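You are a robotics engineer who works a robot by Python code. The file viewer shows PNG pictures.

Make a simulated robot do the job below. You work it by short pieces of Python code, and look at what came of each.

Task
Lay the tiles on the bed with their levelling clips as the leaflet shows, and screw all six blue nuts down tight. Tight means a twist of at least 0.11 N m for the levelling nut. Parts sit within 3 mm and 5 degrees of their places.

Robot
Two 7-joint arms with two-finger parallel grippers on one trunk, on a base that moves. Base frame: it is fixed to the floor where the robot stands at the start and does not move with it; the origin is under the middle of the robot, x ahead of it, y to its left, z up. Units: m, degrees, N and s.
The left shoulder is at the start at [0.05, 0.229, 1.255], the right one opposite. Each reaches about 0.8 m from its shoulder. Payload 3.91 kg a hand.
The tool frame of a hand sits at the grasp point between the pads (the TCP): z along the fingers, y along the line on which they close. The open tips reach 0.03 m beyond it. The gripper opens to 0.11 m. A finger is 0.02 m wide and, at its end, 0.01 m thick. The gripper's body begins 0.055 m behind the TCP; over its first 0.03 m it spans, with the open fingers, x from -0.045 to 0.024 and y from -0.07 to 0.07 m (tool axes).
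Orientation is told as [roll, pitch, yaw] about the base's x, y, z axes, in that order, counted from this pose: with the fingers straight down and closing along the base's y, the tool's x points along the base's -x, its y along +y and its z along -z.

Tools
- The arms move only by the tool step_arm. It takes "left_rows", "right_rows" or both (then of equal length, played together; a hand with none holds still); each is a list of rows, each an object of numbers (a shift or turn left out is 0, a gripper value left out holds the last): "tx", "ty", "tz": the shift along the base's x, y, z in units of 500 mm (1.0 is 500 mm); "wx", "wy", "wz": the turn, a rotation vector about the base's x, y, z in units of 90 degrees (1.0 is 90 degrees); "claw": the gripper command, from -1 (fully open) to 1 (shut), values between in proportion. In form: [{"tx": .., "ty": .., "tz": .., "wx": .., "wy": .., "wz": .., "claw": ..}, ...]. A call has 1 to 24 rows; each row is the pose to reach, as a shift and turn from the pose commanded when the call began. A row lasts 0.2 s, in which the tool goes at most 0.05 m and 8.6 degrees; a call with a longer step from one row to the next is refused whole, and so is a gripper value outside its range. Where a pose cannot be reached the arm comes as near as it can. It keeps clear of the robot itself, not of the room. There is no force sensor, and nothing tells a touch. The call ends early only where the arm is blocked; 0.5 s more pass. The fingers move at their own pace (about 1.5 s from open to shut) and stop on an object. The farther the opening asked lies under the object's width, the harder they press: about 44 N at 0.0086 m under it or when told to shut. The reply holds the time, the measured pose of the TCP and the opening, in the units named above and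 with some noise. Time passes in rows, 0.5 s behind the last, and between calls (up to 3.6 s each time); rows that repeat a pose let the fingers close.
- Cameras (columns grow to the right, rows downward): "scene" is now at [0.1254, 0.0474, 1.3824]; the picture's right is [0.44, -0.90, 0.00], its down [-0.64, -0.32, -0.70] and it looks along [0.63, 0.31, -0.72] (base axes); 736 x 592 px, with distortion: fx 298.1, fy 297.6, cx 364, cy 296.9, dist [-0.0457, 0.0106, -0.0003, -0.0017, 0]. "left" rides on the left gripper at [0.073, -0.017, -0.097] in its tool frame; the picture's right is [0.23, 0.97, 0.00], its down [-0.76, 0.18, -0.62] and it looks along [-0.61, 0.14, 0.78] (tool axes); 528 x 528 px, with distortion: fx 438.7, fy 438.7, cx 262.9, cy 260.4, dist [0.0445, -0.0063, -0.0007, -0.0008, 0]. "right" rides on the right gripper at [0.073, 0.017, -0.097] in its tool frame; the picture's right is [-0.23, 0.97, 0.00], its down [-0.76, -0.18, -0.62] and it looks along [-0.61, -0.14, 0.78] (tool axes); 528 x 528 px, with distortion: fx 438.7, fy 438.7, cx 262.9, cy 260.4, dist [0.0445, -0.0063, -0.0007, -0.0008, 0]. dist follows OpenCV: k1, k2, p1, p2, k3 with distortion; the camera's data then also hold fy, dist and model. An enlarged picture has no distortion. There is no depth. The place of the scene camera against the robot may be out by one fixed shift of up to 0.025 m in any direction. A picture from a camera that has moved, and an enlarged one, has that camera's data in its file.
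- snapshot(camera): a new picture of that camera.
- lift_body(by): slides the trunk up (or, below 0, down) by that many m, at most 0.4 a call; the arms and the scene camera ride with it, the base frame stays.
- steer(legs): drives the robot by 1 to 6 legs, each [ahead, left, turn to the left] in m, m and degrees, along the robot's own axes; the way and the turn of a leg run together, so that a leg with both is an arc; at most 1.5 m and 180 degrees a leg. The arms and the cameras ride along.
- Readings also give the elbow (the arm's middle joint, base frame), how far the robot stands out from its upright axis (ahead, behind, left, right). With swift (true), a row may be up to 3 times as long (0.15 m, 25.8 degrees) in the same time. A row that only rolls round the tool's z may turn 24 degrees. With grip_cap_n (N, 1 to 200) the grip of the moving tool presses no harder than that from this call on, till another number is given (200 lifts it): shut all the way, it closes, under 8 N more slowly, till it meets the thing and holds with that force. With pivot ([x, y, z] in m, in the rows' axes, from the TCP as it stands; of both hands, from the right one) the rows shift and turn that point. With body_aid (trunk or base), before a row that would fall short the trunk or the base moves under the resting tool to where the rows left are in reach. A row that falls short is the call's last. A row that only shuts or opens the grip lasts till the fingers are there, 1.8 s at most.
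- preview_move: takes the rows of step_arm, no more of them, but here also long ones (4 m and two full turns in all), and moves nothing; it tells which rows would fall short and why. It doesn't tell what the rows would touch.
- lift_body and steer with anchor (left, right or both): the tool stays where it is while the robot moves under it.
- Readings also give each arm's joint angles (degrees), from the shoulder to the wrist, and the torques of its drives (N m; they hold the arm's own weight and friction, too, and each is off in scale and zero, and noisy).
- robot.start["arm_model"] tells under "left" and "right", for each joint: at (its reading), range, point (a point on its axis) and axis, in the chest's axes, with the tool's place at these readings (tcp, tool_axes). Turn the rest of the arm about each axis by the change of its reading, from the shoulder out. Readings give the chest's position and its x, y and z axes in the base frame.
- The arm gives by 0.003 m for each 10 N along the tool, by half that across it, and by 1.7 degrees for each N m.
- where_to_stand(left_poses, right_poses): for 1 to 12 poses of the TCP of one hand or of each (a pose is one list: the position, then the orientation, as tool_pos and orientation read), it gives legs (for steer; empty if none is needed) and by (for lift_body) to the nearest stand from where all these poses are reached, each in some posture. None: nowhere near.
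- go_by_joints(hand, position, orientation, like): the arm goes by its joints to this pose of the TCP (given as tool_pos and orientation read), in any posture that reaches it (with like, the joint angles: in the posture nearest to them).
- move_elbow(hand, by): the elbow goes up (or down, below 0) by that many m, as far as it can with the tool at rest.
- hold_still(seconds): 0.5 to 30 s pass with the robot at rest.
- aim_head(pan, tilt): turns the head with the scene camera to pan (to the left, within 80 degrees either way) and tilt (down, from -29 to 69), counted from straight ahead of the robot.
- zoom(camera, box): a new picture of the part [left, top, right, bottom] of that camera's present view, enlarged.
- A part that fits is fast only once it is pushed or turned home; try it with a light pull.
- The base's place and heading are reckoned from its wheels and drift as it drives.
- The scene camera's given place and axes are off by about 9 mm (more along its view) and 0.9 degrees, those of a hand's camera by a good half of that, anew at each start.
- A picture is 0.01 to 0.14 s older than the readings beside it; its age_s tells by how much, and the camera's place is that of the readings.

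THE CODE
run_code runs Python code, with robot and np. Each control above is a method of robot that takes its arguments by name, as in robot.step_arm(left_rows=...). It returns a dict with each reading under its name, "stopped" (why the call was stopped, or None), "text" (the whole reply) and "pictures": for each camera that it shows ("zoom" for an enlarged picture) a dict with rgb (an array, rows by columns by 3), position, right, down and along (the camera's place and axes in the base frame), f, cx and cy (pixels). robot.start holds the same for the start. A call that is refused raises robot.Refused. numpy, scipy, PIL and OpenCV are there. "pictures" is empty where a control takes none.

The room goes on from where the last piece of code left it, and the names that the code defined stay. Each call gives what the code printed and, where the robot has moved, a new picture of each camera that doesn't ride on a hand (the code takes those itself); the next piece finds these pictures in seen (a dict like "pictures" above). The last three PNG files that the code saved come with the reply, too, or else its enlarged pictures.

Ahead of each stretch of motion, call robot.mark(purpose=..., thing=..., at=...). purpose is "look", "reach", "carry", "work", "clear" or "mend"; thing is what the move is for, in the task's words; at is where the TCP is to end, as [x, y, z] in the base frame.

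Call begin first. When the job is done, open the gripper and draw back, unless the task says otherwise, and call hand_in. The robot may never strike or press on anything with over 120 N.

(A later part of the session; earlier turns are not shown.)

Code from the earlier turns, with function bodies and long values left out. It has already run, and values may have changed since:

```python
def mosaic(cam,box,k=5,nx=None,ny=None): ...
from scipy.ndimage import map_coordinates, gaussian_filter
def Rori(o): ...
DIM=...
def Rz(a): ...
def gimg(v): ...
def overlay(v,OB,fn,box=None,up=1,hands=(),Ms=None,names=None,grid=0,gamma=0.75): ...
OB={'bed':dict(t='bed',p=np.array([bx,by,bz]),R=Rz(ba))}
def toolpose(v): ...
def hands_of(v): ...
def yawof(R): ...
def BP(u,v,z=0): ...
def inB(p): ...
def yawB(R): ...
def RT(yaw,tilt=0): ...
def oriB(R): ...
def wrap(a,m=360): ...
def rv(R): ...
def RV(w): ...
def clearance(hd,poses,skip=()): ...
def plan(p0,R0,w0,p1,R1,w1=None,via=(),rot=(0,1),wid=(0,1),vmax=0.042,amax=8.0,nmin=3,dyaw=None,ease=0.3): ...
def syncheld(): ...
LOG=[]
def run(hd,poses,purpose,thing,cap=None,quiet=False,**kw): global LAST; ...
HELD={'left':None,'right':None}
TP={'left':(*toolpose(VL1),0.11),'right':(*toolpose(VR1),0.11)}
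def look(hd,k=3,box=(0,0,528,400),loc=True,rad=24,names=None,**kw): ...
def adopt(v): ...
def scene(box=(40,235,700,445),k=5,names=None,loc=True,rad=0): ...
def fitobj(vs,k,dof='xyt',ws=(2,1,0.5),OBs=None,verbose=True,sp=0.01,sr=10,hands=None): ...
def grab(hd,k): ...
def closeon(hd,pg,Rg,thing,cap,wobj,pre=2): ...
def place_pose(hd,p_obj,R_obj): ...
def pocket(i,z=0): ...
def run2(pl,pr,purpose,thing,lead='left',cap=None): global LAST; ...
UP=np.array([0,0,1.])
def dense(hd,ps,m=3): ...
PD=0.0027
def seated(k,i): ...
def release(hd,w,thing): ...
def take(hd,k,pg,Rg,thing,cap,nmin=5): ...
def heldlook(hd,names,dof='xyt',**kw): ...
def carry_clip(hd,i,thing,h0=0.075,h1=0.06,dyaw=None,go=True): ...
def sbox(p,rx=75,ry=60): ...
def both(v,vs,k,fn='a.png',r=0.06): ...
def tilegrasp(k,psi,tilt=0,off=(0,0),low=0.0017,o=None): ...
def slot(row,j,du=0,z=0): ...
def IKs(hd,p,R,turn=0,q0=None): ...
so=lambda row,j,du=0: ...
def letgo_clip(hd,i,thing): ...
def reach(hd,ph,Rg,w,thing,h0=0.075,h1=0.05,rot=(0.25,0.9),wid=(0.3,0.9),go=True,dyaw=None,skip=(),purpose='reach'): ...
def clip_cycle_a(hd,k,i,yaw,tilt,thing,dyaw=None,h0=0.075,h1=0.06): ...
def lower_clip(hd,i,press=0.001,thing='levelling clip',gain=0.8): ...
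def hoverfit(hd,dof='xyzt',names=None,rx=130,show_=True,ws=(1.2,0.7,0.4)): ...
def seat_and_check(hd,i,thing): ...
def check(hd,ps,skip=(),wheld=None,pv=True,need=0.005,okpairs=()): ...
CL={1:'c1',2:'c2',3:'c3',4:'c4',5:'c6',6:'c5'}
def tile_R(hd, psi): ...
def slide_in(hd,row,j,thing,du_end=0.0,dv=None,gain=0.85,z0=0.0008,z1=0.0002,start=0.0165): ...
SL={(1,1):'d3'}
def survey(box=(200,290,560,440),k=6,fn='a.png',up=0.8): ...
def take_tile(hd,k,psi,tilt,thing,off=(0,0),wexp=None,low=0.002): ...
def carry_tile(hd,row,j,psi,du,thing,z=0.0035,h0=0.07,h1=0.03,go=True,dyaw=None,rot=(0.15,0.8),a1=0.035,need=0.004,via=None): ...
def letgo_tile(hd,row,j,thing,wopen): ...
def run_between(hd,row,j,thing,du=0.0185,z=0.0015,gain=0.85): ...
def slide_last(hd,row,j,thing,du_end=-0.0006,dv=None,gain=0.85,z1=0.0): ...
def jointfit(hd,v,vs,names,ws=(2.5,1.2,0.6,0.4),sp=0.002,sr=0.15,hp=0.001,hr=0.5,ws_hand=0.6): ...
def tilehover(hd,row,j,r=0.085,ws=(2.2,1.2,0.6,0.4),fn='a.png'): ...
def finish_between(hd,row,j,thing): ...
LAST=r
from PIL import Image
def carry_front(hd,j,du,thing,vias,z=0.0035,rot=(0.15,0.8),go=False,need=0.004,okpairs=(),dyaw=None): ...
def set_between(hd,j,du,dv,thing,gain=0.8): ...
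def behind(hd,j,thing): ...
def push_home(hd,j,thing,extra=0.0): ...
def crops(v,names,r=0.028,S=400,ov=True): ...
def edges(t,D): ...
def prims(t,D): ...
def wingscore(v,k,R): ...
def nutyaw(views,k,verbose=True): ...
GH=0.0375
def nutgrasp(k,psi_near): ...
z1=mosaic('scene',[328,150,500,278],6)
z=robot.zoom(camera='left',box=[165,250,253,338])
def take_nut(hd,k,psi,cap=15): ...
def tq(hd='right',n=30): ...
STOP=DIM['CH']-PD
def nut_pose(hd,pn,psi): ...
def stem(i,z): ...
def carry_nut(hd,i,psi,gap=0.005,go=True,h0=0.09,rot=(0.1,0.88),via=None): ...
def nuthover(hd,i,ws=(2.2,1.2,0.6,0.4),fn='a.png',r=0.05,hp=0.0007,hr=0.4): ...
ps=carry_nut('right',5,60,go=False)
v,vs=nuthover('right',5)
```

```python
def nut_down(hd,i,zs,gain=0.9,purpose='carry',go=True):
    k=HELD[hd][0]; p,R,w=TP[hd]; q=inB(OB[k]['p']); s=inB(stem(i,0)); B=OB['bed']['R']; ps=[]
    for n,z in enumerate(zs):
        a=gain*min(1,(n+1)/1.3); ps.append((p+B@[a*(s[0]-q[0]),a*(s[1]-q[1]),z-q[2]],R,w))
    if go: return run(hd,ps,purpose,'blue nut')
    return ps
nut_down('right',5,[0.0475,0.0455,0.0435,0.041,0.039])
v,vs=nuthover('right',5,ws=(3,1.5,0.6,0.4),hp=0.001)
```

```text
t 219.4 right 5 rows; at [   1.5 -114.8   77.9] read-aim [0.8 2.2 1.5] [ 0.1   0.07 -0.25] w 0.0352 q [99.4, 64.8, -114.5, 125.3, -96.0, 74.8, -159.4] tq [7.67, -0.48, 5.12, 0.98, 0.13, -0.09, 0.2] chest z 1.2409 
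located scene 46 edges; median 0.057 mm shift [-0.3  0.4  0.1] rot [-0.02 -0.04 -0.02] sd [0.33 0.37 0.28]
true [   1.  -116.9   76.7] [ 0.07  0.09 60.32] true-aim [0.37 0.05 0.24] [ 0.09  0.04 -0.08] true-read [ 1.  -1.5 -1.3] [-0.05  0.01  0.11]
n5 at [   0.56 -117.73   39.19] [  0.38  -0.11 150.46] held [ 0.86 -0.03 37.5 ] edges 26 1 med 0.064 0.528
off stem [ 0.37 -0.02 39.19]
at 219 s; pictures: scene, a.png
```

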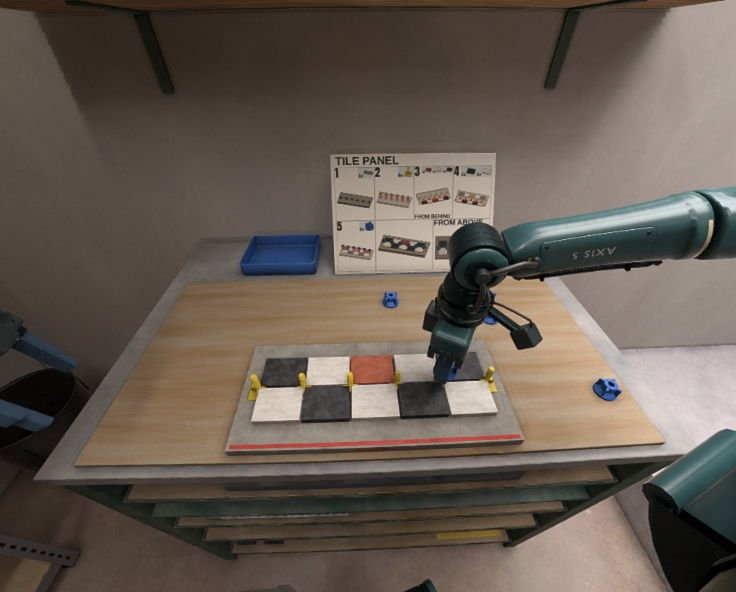

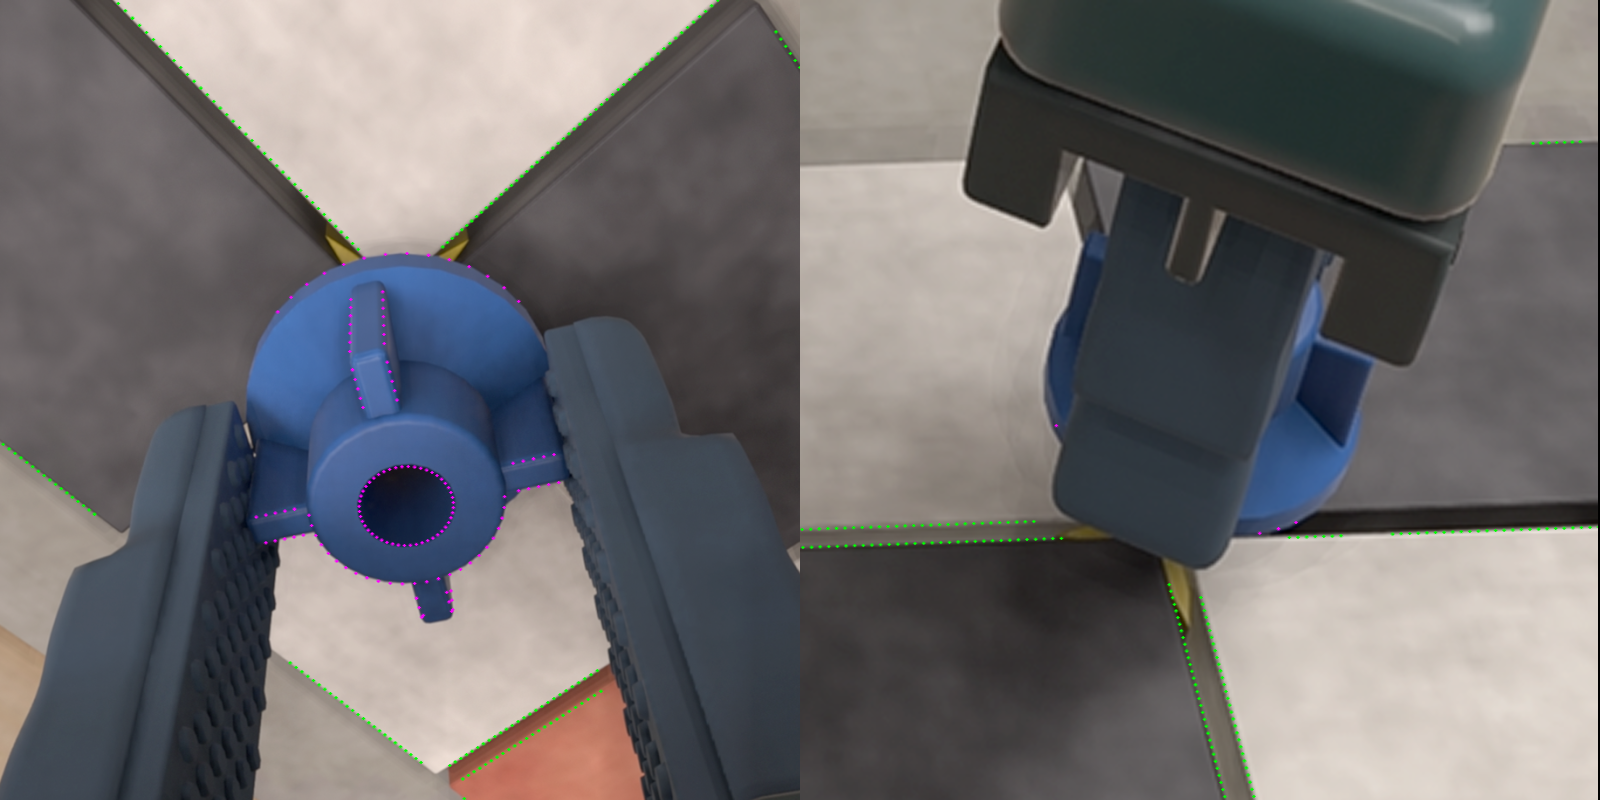

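```python
nut_down('right',5,[0.036,0.032,0.029,0.028],gain=0.5)
v,vs=nuthover('right',5,ws=(3,1.5,0.6,0.4),hp=0.001)
z=inB(OB['n5']['p'])[2]
if abs(z-0.028)<0.0012 and abs(HELD['right'][1][2]-0.0375)<0.0006:
    nut_down('right',5,[0.0255,0.0225,0.020,0.019],gain=0.5)
    v,vs=nuthover('right',5,ws=(3,1.5,0.6,0.4),hp=0.001,fn='b.png')
```

```text
t 220.4 right 4 rows; at [   0.7 -114.5   65.8] read-aim [-0.1  2.4  0.3] [ 0.01  0.03 -0.16] w 0.0352 q [97.8, 64.4, -115.1, 124.7, -97.7, 73.4, -159.1] tq [7.87, -0.35, 5.08, 1.18, 0.15, -0.05, 0.21] chest z 1.2409 
located scene 45 edges; median 0.055 mm shift [-0.4  0.4  0.1] rot [-0.02 -0.04 -0.01] sd [0.33 0.37 0.29]
true [   1.1 -116.9   64.9] [ 0.03  0.08 60.3 ] true-aim [ 0.27  0.06 -0.58] [-0.01 -0.04 -0.02] true-read [ 0.5 -2.6 -0.4] [-0.04 -0.08  0.1 ]
n5 at [   0.63 -117.73   27.62] [  0.3   -0.07 150.45] held [ 0.93 -0.02 37.3 ] edges 26 0 med 0.076 -1.000
off stem [ 0.44 -0.03 27.62]
t 221.6 right 4 rows; at [  -0.8 -114.5   56.7] read-aim [-1.7  2.3  0.4] [ 0.02  0.07 -0.14] w 0.0352 q [96.6, 64.1, -115.5, 124.4, -98.9, 72.4, -158.8] tq [7.93, -0.31, 5.1, 1.2, 0.18, -0.08, 0.19] chest z 1.2409 
located scene 46 edges; median 0.061 mm shift [-0.3  0.3  0.1] rot [-0.01 -0.03 -0.01] sd [0.33 0.36 0.28]
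true [   0.4 -116.9   56.5] [-0.09  0.14 60.16] true-aim [-0.48  0.01  0.19] [-0.11 -0.07 -0.14] true-read [ 0.8 -2.5  0.4] [-0.15 -0.14  0.01]
n5 at [  -0.01 -117.73   19.05] [  0.36   0.01 150.3 ] held [ 0.89 -0.01 37.43] edges 30 0 med 0.089 -1.000
off stem [-0.2  -0.02 19.05]
at 222 s; pictures: scene, a.png, b.png
```

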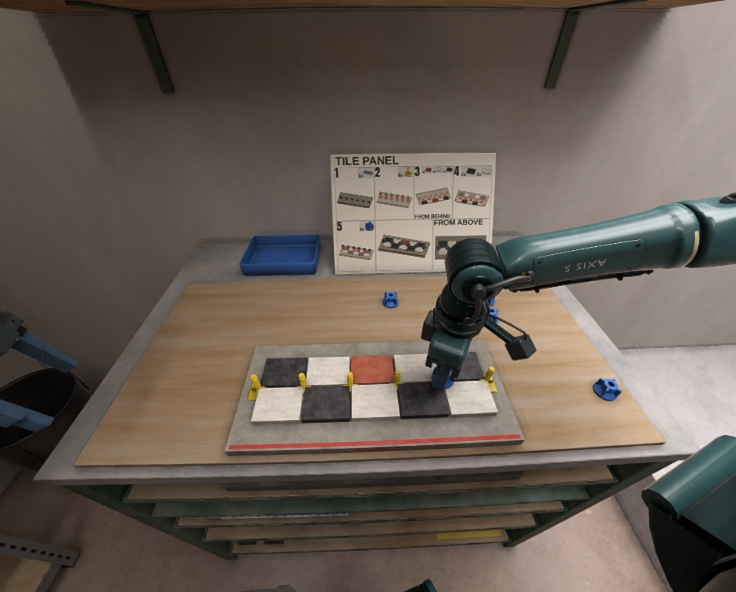

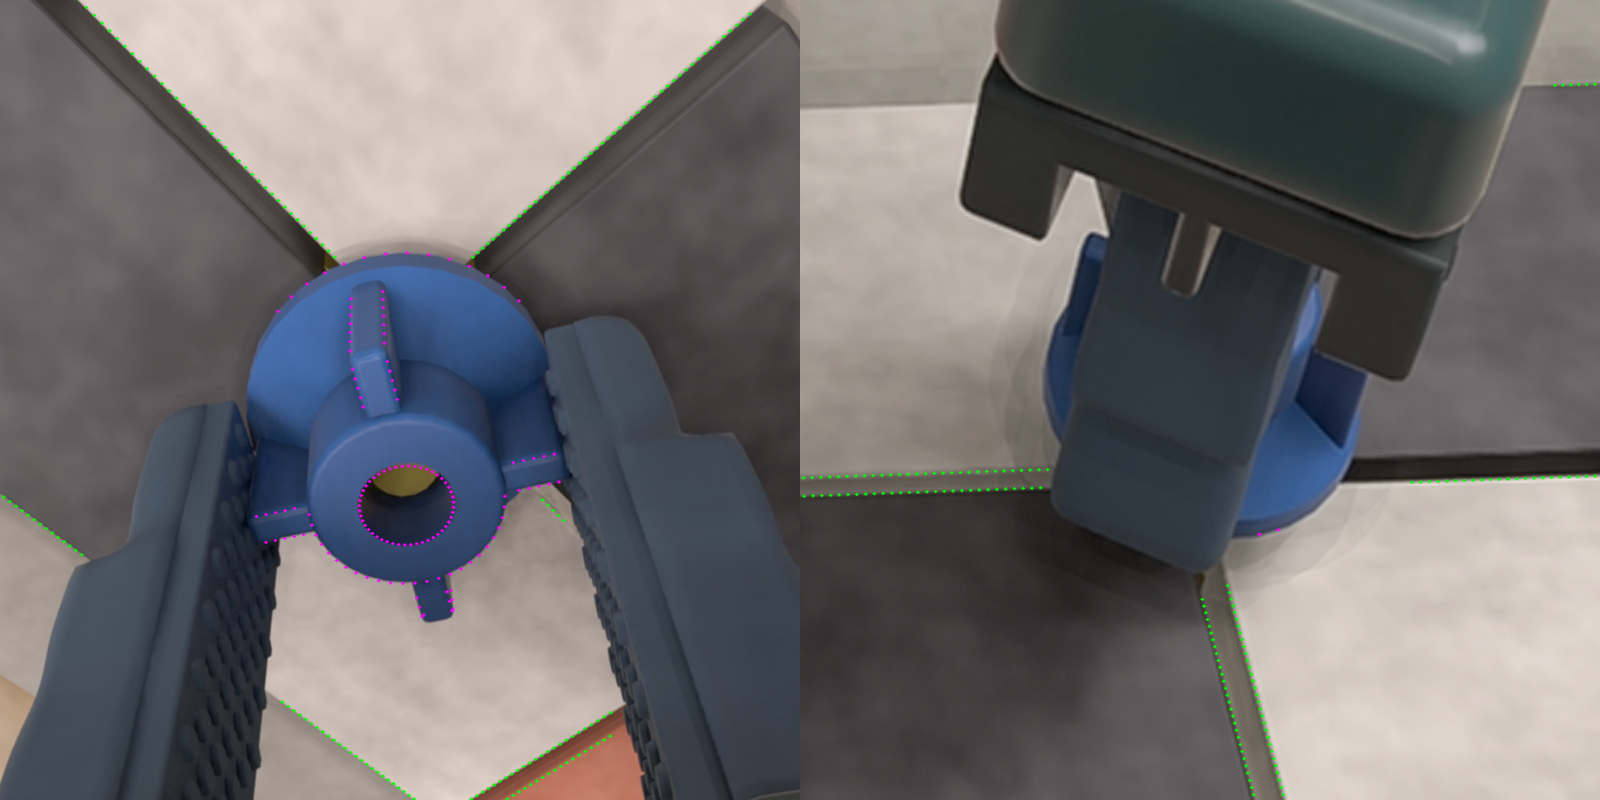

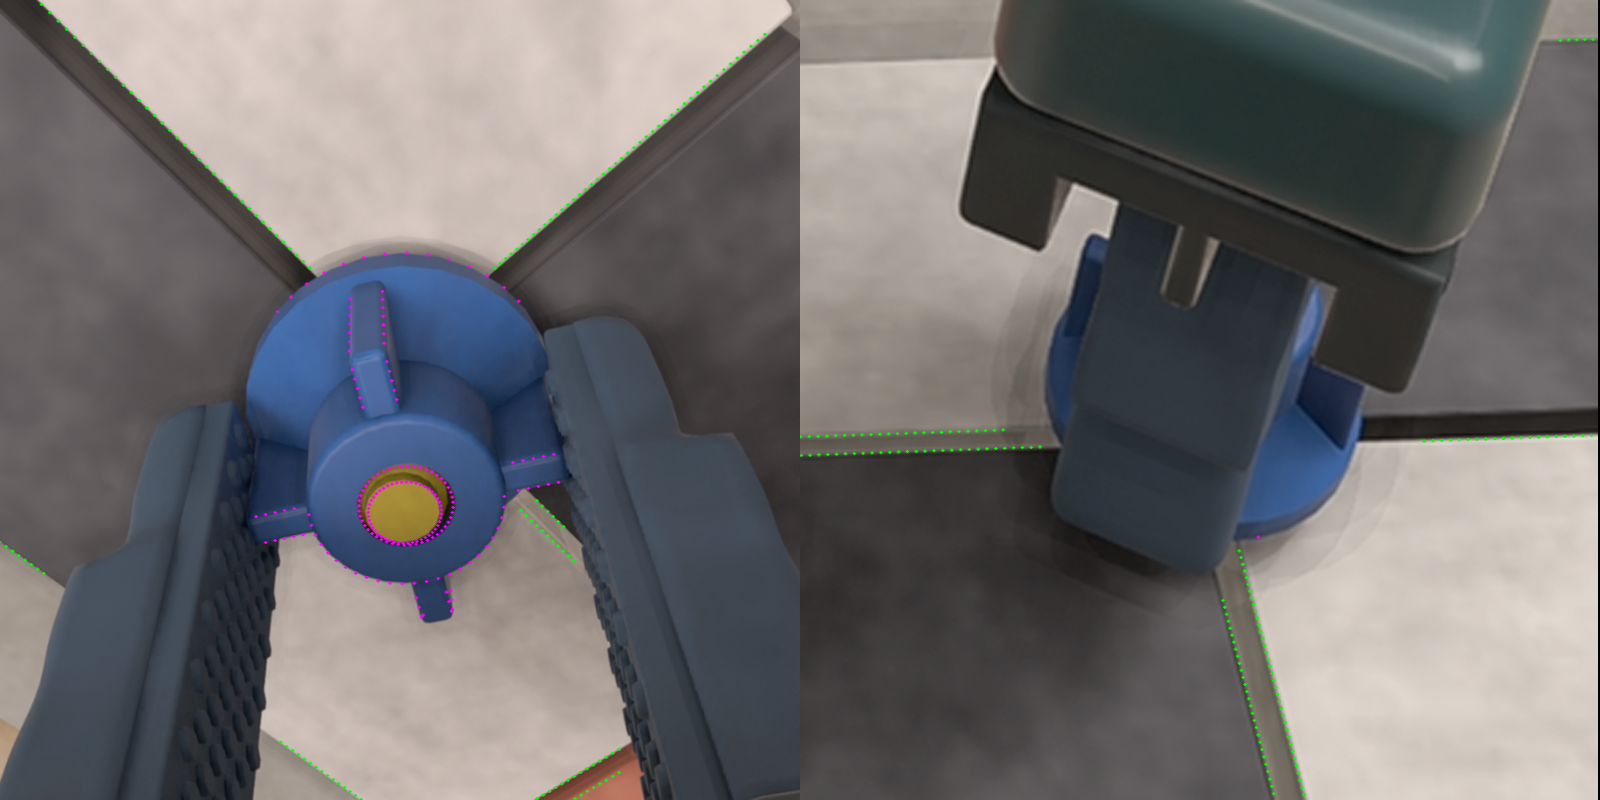

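```python
nut_down('right',5,[0.0168,0.0142,0.0125,0.012],gain=0.3)
AIM=TP['right']
v,vs=nuthover('right',5,ws=(3,1.5,0.6,0.4),hp=0.001)
```

```text
t 222.5 right 4 rows; at [   0.2 -114.8   55.4] read-aim [-0.3  2.   6. ] [ 0.16 -0.21  0.2 ] w 0.0353 q [96.3, 63.9, -115.5, 124.2, -99.2, 72.2, -158.8] tq [4.86, -0.88, 2.95, 0.75, 0.23, -0.49, 0.19] chest z 1.2406 
located scene 48 edges; median 0.066 mm shift [-0.2  0.4  0.3] rot [-0.03 -0.03 -0.01] sd [0.31 0.36 0.26]
true [   0.6 -116.8   55. ] [-0.21  0.14 60.12] true-aim [0.12 0.05 5.55] [-0.06 -0.1  -0.03] true-read [ 0.9 -1.4 -0.9] [-0.15 -0.02 -0.09]
n5 at [   0.29 -117.67   17.37] [  0.62   0.16 150.26] held [ 0.82 -0.04 37.62] edges 30 0 med 0.098 -1.000
off stem [ 0.11  0.04 17.37]
at 223 s; pictures: scene, a.png
```

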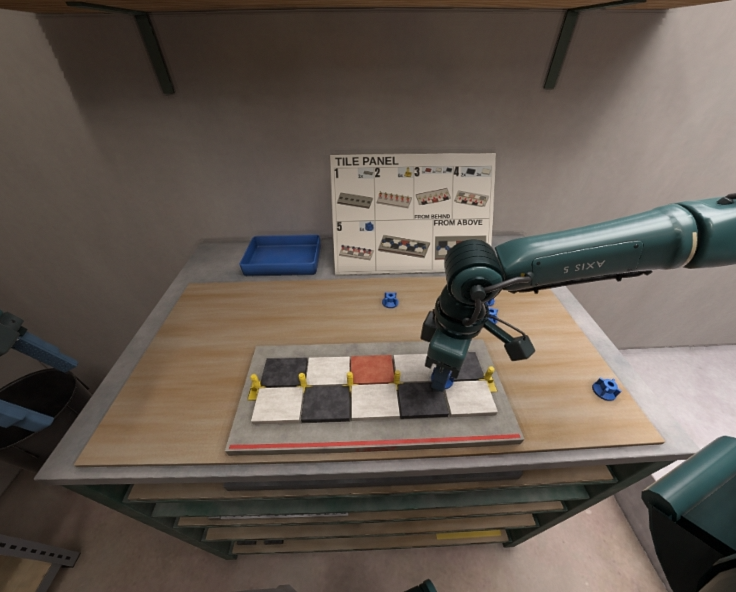

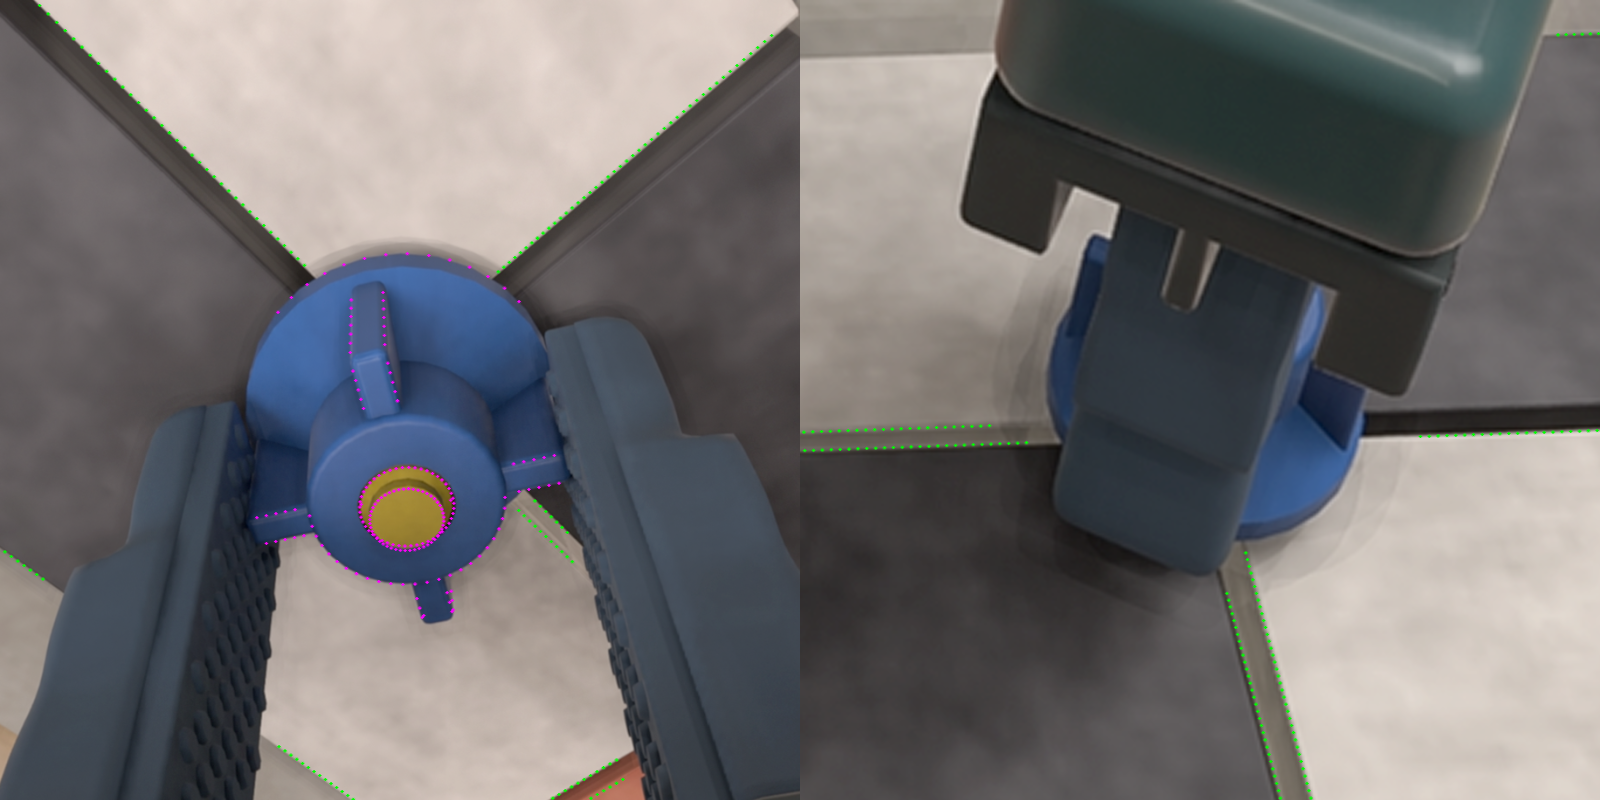

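```python
def angs(total,amax=23.5):
    n=max(2,int(np.ceil(abs(total)/amax+0.85))); s=np.ones(n); s[0]=0.6; s[-1]=0.5
    return np.cumsum(s)/s.sum()*total
def turnrows(hd,A,dz,W,c=None,dxy=None):
    # A: yaw changes (deg), dz: height changes, W: openings; all counted from the commanded pose; c: point on the axis
    p0,R0,_=TP[hd]; c=p0 if c is None else c; rows=[]; ps=[]
    for n,(a,z,w) in enumerate(zip(A,dz,W)):
        Q=Rz(np.radians(a)); p=c+Q@(p0-c)+z*UP+(0 if dxy is None else dxy[n]); d=(p-p0)/0.5
        rows.append(dict(tx=float(d[0]),ty=float(d[1]),tz=float(d[2]),wz=float(a/90),claw=float(np.clip(1-w/0.055,-1,1)))); ps.append((p,Q@R0,w))
    return rows,ps
def runrows(hd,rows,ps,purpose,thing,cap=None):
    global LAST
    robot.mark(purpose=purpose,thing=thing,at=[round(float(x),4) for x in ps[-1][0]])
    kw=dict(grip_cap_n=cap) if cap else {}
    r=robot.step_arm(**{hd+'_rows':rows},**kw); LAST=r; TP[hd]=ps[-1]; syncheld(); LOG.append((hd,purpose,TP[hd],{k:v for k,v in r.items() if k!='pictures'}))
    pr=np.array(r[hd+'_tool_pos']); Rr=Rori(r[hd+'_orientation']); extra=r['text'].split('head pan, tilt')[-1].split('\n',1)[1:]
    print('t',r['time_s'],hd,len(rows),'rows; read-aim',np.round(OB['bed']['R'].T@(pr-TP[hd][0])*1000,1),np.round(np.degrees(OB['bed']['R'].T@rv(Rr@TP[hd][1].T)),2),'w',r[hd+'_width'],'q',r[hd+'_joint angles'],'tq',r[hd+'_joint torques'],r['stopped'] or '',*extra)
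    if r['stopped']: raise RuntimeError('stopped: '+str(r['stopped']))
    return r
ptrue,Rtrue,_=TP['right']; c=OB['n5']['p'].copy()
TP['right']=(np.r_[ptrue[:2],AIM[0][2]],Rtrue,0.0)
A=angs(-310); print(np.round(A))
rows,ps=turnrows('right',A,0.001*A/A[-1],[0]*len(A),c=c)
print(robot.preview_move(right_rows=rows)['text'])
r=runrows('right',rows,ps,'work','blue nut')
AIM=TP['right']; TP['right']=(AIM[0]+0.003*UP,AIM[1],0.0); syncheld()
v,vs=nuthover('right',5,ws=(4,2,1,0.5,0.4),hp=0.001)
print('press mm',(TP['right'][0][2]-AIM[0][2])*1000)
```

```text
[ -13.  -35.  -57.  -79. -101. -123. -145. -167. -189. -211. -233. -255. -277. -299. -310.]
every row is in reach
t 226.0 right 15 rows; read-aim [-1.1  3.9  4.1] [-0.09  0.08 -0.16] w 0.0352 q [87.9, 65.2, -105.3, 124.4, -100.7, 76.6, 150.8] tq [5.63, 0.22, 3.92, 1.12, 0.03, -0.21, 0.23] 
located scene 41 edges; median 0.098 mm shift [ 0.5 -1.3  0.6] rot [0.1  0.05 0.1 ] sd [0.38 0.42 0.29]
true [  -0.1 -116.5   53.7] [ -0.28   0.09 110.33] true-aim [0.04 0.33 0.28] [ 0.07 -0.05  0.2 ] true-read [ 1.2 -4.  -0.6] [ 0.12 -0.3   0.28]
n5 at [   0.4  -117.17   16.05] [   0.2     0.53 -159.57] held [ 0.72 -0.11 37.66] edges 31 4 med 0.082 0.328
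off stem [ 0.22  0.54 16.05]
press mm 3.2798342682771597
at 226 s; pictures: scene, a.png
```

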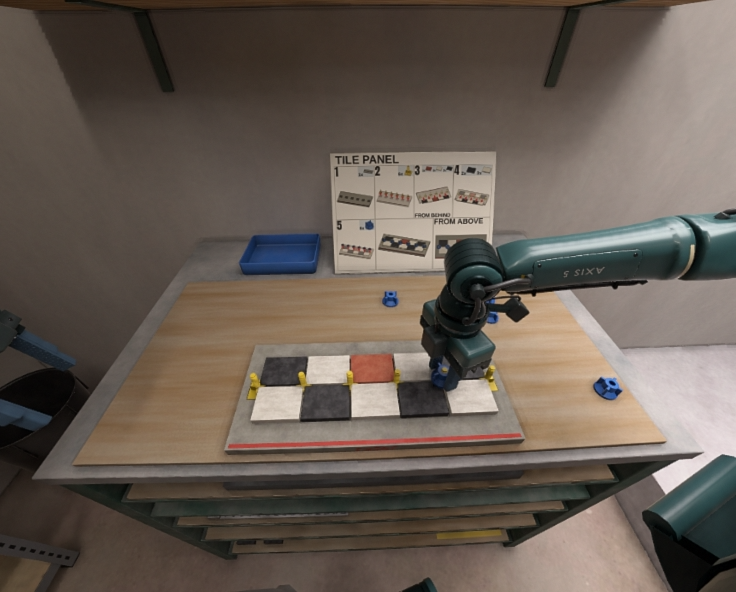

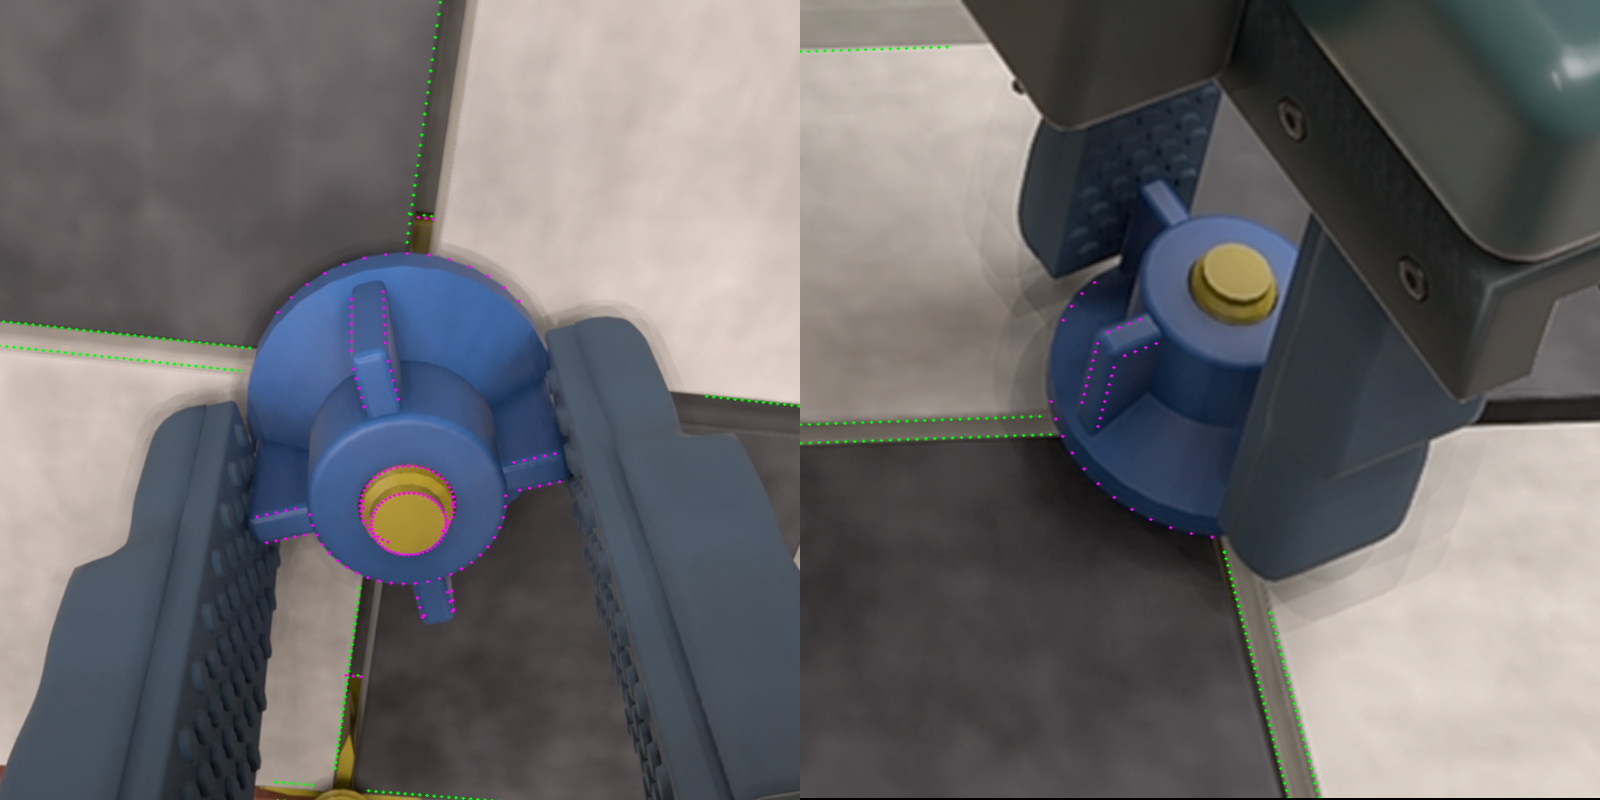

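```python
def refit_around(hd,i,v=None,box=(220,320,560,450),verbose=True):
    near=[SL[r_,j] for r_ in(1,-1) for j in(i-1,i) if (r_,j) in SL]
    vs=scene(box=box,k=6,names=[n for n in OB if n not in near and n!=CL[i] and (OB[n]['t']!='nut' or OB[n].get('ontable',True))])
    for (row,j),n in SL.items():
        if n in near:
            fitobj([vs],n,ws=(1,0.5),sp=0.0007,sr=0.7,verbose=False); print(n,(row,j),'off',np.round((inB(OB[n]['p'])-inB(slot(row,j)))[:2]*1000,2),round(wrap(yawB(OB[n]['R']),180),2),end=' | ')
    print(); return vs
vs=refit_around('right',5)
overlay(vs,OB,'a.png',up=0.8,hands=hands_of(vs),gamma=0.85);
print(robot.start['arm_model']['right'])
```

```text
located scene 48 edges; median 0.069 mm shift [ 0.2 -0.5  0.3] rot [0.04 0.   0.04] sd [0.26 0.25 0.18]
d2 (1, 5) off [ 0.48 -0.94] 0.01 | w4 (1, 4) off [ 0.78 -0.82] -0.04 | w5 (-1, 5) off [ 0.04 -1.15] 0.24 | d4 (-1, 4) off [ 0.72 -0.62] 0.22 | 
{'at': [127.1, 25.13, -109.72, 101.64, -57.74, 82.07, -111.6], 'range': [[-66.0, 170.0], [-23.0, 147.0], [-147.0, 147.0], [2.0, 144.0], [-164.0, 164.0], [-115.0, 115.0], [-172.0, 172.0]], 'point': [[0.05, -0.1646, 0.0], [0.05, -0.229, 0.0], [0.1172, -0.2685, 0.0508], [0.2843, -0.3436, 0.1687], [0.3357, -0.2602, 0.1661], [0.4104, -0.0724, 0.138], [0.4104, -0.0724, 0.083]], 'axis': [[0.0, -1.0, 0.0], [0.6032, 0.0, -0.7976], [0.7221, -0.4247, 0.5461], [-0.4535, 0.3055, 0.8373], [0.3661, 0.9203, -0.1376], [-0.9292, 0.3695, -0.0006], [0.0007, 0.0002, -1.0]], 'slides': [False, False, False, False, False, False, False], 'tcp': [0.4105, -0.0724, -0.052], 'tool_axes': [[-1.0, 0.0015, -0.0007], [0.0015, 1.0, 0.0002], [0.0007, 0.0002, -1.0]]}
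at 226 s; pictures: a.png
```

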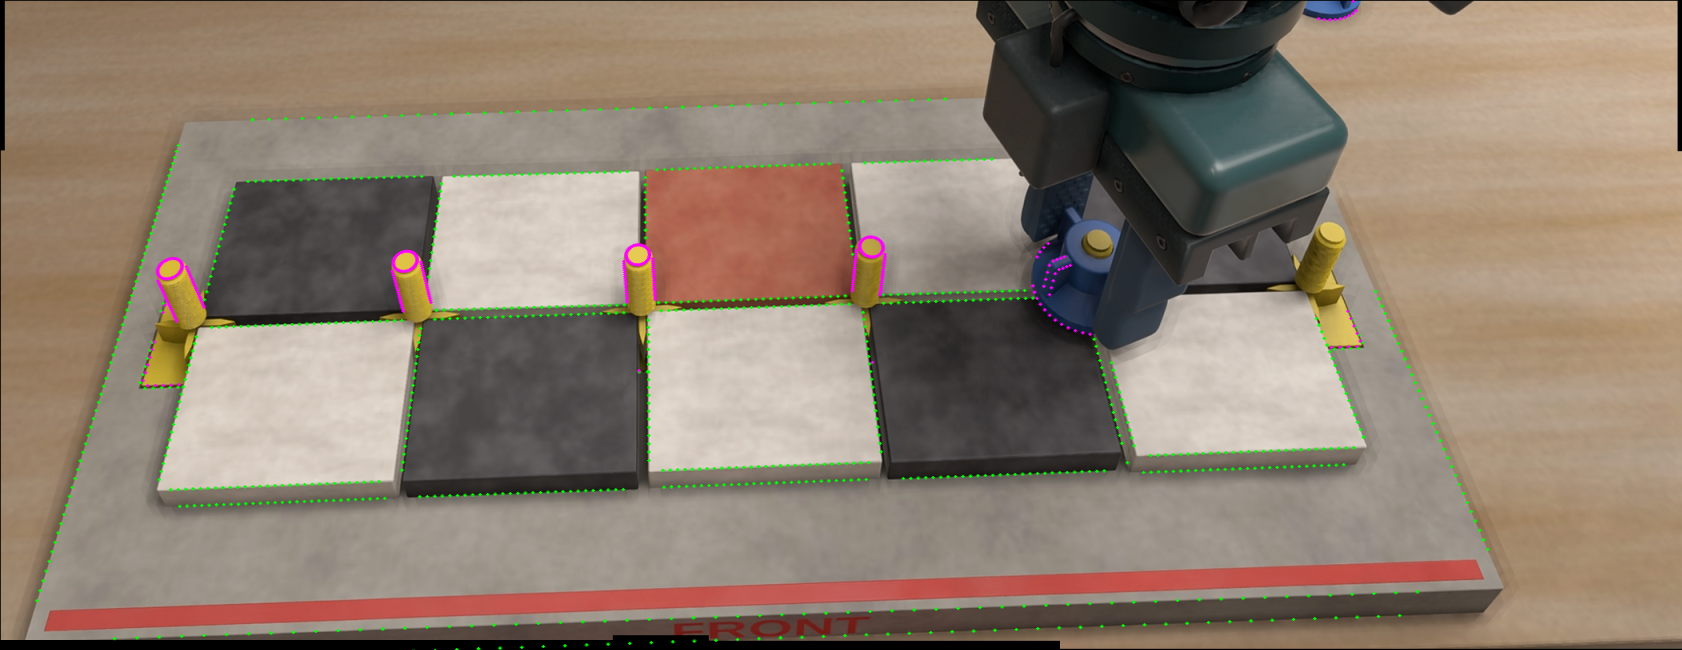

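```python
PITCH=0.0015; WO=0.045; NUT={}; TURN={}
def swing_back(hd,i,ang=270,lead=0.0):
    k=NUT[i]; HELD[hd]=None; OB[k]=dict(OB[k]); OB[k]['ontable']=False
    p0,R0,_=TP[hd]; tgt=OB[k]['p']+GH*UP; s=stem(i,0); tgt[:2]=s[:2]; d=tgt-p0; A=list(angs(ang)); f=np.minimum(1,np.array(A)/ang*2)
    z0=max(lead,0.0); L=[(0,z0,0.0,0*d)] if lead>0.0015 else []
    zl=z0 if L else 0
    L+=[(0,zl,WO,0*d)]+[(a,zl+g*(d[2]-zl),WO,g*np.r_[d[:2],0]) for a,g in zip(A,f)]
    rows,ps=turnrows(hd,[l[0] for l in L],[l[1] for l in L],[l[2] for l in L],dxy=[l[3] for l in L])
    return runrows(hd,rows,ps,'reach','blue nut')
def nutlook(hd,i,fn='a.png',yaw=False,adopt_=True):
    k=NUT[i]; c=CL[i]; names=[n for n in OB if n not in(k,c) and OB[n]['t']!='nut']; h=HELD[hd]; HELD[hd]=None
    v=look(hd,names=names,sp=0.002,sr=0.25,verbose=False,rad=0)
    o0=OB[k]
    if yaw: nutyaw([v],k)
    OB[k]=dict(OB[k]); OB[k]['R']=Rz(yawof(OB[k]['R']))
    fitobj([v],k,dof='xyzt',ws=(1.5,0.7,0.4),sp=0.001,sr=4,verbose=False)
    OB[c]=dict(OB[c]); OB[c]['p']=np.r_[OB[k]['p'][:2],OB[c]['p'][2]]
    pt,Rt=toolpose(v); B=OB['bed']['R']; hp=Rt.T@(OB[k]['p']-pt)
    print('  nut off pocket',np.round((inB(OB[k]['p'])-inB(pocket(i,0)))[:2]*1000,2),'z %.2f'%(inB(OB[k]['p'])[2]*1000),'yaw %.1f (was %.1f)'%(yawB(OB[k]['R'])%90,yawB(o0['R'])%90),'in hand',np.round(hp*1000,2),'rel yaw %.1f'%wrap(yawB(OB[k]['R'])-oriB(Rt)[2],90),'hand-aim',np.round(B.T@(pt-TP[hd][0])*1000,2),'ori',np.round(oriB(Rt),2))
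    if adopt_: TP[hd]=(pt,Rt,TP[hd][2])
    if h: HELD[hd]=(k,TP[hd][1].T@(OB[k]['p']-TP[hd][0]),TP[hd][1].T@OB[k]['R'])
    if fn:
        uv=v.proj(OB[k]['p']); s=0.055*v.f/((OB[k]['p']-v.pos)@v.R[:,2]); overlay(v,OB,fn,box=[uv[0]-s,uv[1]-s*0.7,uv[0]+s,uv[1]+s],up=400/s,hands=hands_of(v))
    return v
NUT[5]='n5'; TURN[5]=310
press=TP['right'][0][2]-AIM[0][2]
TP['right']=(np.r_[TP['right'][0][:2],AIM[0][2]],TP['right'][1],0.0)
swing_back('right',5,270,lead=press)
v=nutlook('right',5)
```

```text
t 229.5 right 15 rows; read-aim [-1.2  2.7  0.9] [0.45 0.17 0.23] w 0.0452 q [94.0, 64.8, -113.0, 124.4, -99.7, 72.9, -119.5] tq [7.68, 0.73, 5.36, 1.35, 0.21, -0.01, 0.16] 
  nut off pocket [0.12 0.29] z 17.07 yaw 20.4 (was 20.4) in hand [-0.5   0.22 37.21] rel yaw 0.2 hand-aim [-0.46  0.07  0.72] ori [ 0.26 -0.11 20.24]
at 229 s; pictures: scene, a.png
```

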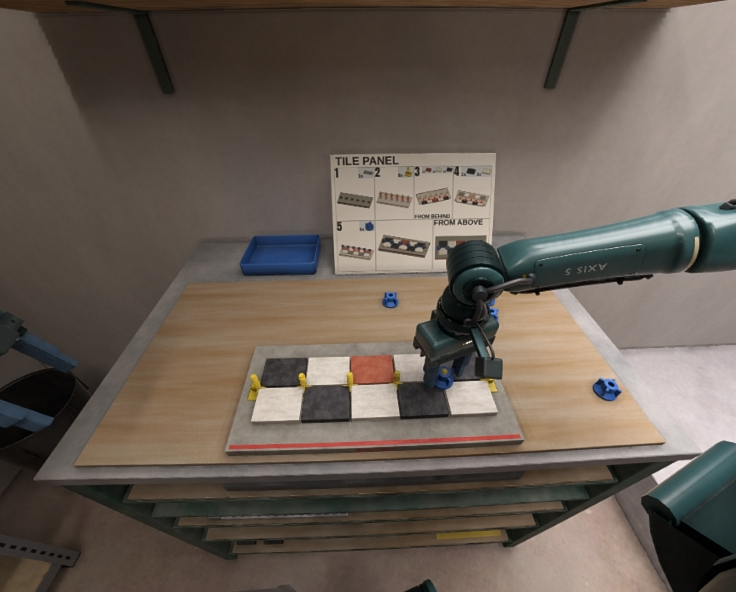

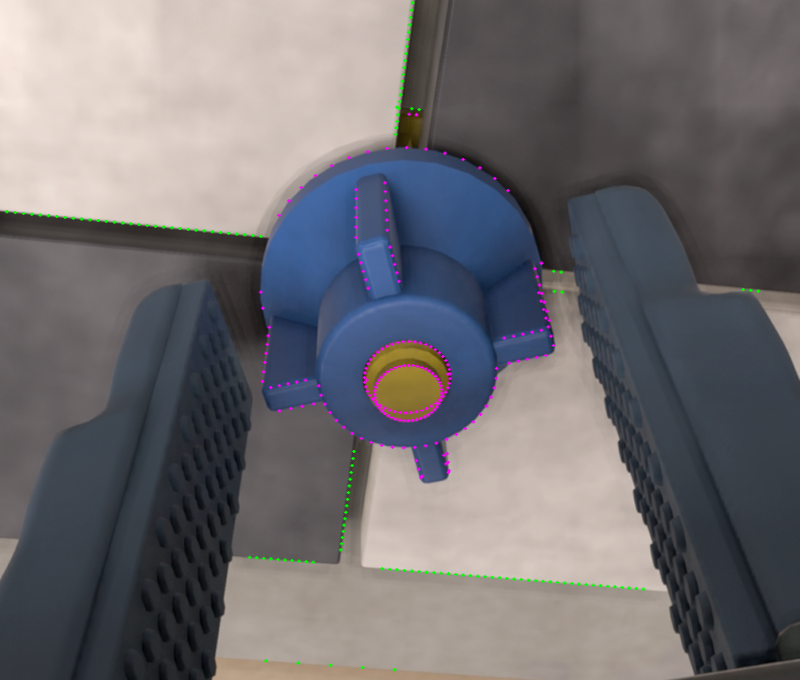

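```python
def protr(v,i):
    k=NUT[i]; o=OB[k]; c=dict(OB[CL[i]]); O2=dict(OB); ax=o['R'][:,2]; E=edges('clip',DIM)['top']; top=o['p']+DIM['NH']*ax
    # search the height of the stem's tip over the nut
    g=gimg(v); th=np.linspace(0,2*np.pi,60,endpoint=False); N=np.c_[np.cos(th),np.sin(th),0*th]; best=[]
    f=lambda Q:np.stack([map_coordinates(x,[Q[:,1],Q[:,0]],order=1,mode='nearest') for x in g],-1)
    def ring(cen,r): return np.minimum(np.linalg.norm(f(v.proj(cen+(r+0.00018)*N))-f(v.proj(cen+(r-0.00018)*N)),axis=1),40).mean()
    H=np.arange(0,0.012,0.0001); side=np.cross(UP,v.pos-top); side/=np.linalg.norm(side)
    S=np.array([[ring(top+h*ax+s*side,DIM['TR']) for h in H] for s in np.arange(-0.0003,0.00031,0.0001)]); a,b=np.unravel_index(S.argmax(),S.shape)
    print('  stem stands out %.1f mm (side %.1f, score %.1f) -> gap to tiles %.2f'%(H[b]*1000,(a-3)*0.1,S.max(),(STOP-H[b]-DIM['NH']-DIM['TT'])*1000)); return H[b]
protr(v,5)
def stroke(hd,i,ang,cap=12,press=0.0008,adv=None):
    k=NUT[i]; p0,R0,w0=TP[hd]; d=OB[k]['p']-p0; d[2]=0
    q=inB(OB[k]['p'])-inB(pocket(i,0)); home=-OB['bed']['R']@np.r_[q[:2],0]*0.3     # lean a little toward the pocket's middle
    ey=R0[:,1].copy(); ey[2]=0; ey/=np.linalg.norm(ey)
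    pre=d if np.linalg.norm(d)>0.0008 else 0*d
    hp=(d-pre); hp=hp-ey*(hp@ey)        # what stays off centre along the pads
    A=list(angs(-ang)); adv=PITCH*ang/360 if adv is None else adv
    L=([(0,0,w0,pre)] if pre.any() else [])+[(0,0,0.0,pre)]
    for n,a in enumerate(A):
        g=min(1,(n+1)/2); L.append((a,-g*press-adv*a/A[-1],0.0,pre+g*(d-pre+home-hp)+hp-Rz(np.radians(a))@hp))
    rows,ps=turnrows(hd,[l[0] for l in L],[l[1] for l in L],[l[2] for l in L],dxy=[l[3] for l in L])
    r=runrows(hd,rows,ps,'work','blue nut',cap=cap); TURN[i]+=ang
    OB[k]=dict(OB[k]); OB[k]['R']=Rz(np.radians(-ang))@OB[k]['R']; OB[k]['p']=OB[k]['p']-adv*UP; return r
OB['n5']['p'][2]=BP(0,0,0.0169)[2]
stroke('right',5,260)
v=nutlook('right',5,adopt_=False); protr(v,5)
```

```text
stem stands out 3.5 mm (side 0.1, score 38.9) -> gap to tiles 5.44
t 233.1 right 13 rows; read-aim [0.3 2.6 2.1] [-0.02 -0.19 -0.38] w 0.0357 q [88.0, 65.6, -105.4, 124.3, -100.5, 76.4, 140.6] tq [6.69, 0.79, 4.8, 1.45, 0.01, 0.07, 0.22] 
  nut off pocket [ 0.94 -0.55] z 15.27 yaw 30.2 (was 30.4) in hand [-0.53 -0.   37.38] rel yaw 0.1 hand-aim [ 0.96 -0.71  0.26] ori [  0.18  -0.09 120.1 ]
  stem stands out 4.4 mm (side 0.1, score 31.1) -> gap to tiles 4.54
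at 233 s; pictures: scene, a.png
```

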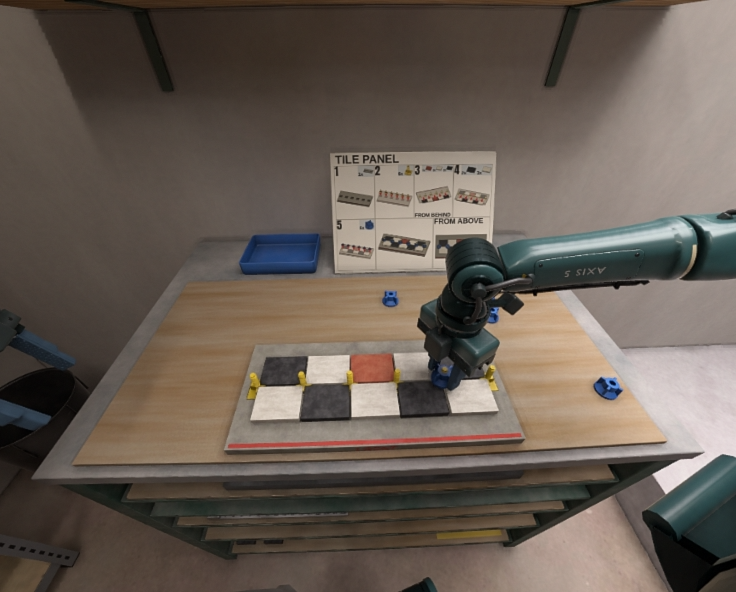

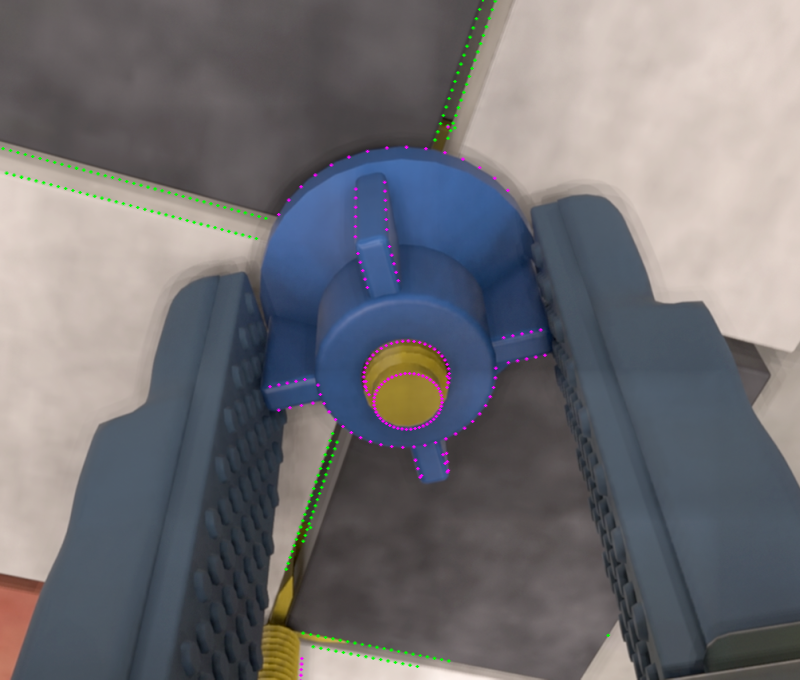

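```python
PITCH=0.00125
vs=refit_around('right',5)
overlay(vs,OB,'a.png',box=[800,60,1800,650],up=1.6,hands=hands_of(vs),gamma=0.85)
overlay(v,OB,'b.png',up=0.8,hands=hands_of(v));
```

```text
located scene 48 edges; median 0.069 mm shift [ 0.1 -0.4  0.3] rot [0.04 0.01 0.03] sd [0.28 0.25 0.19]
d2 (1, 5) off [ 0.48 -0.94] 0.01 | w4 (1, 4) off [ 0.89 -0.82] -0.04 | w5 (-1, 5) off [ 0.03 -1.13] 0.24 | d4 (-1, 4) off [ 0.76 -0.6 ] 0.26 |
at 233 s; pictures: a.png, b.png
```

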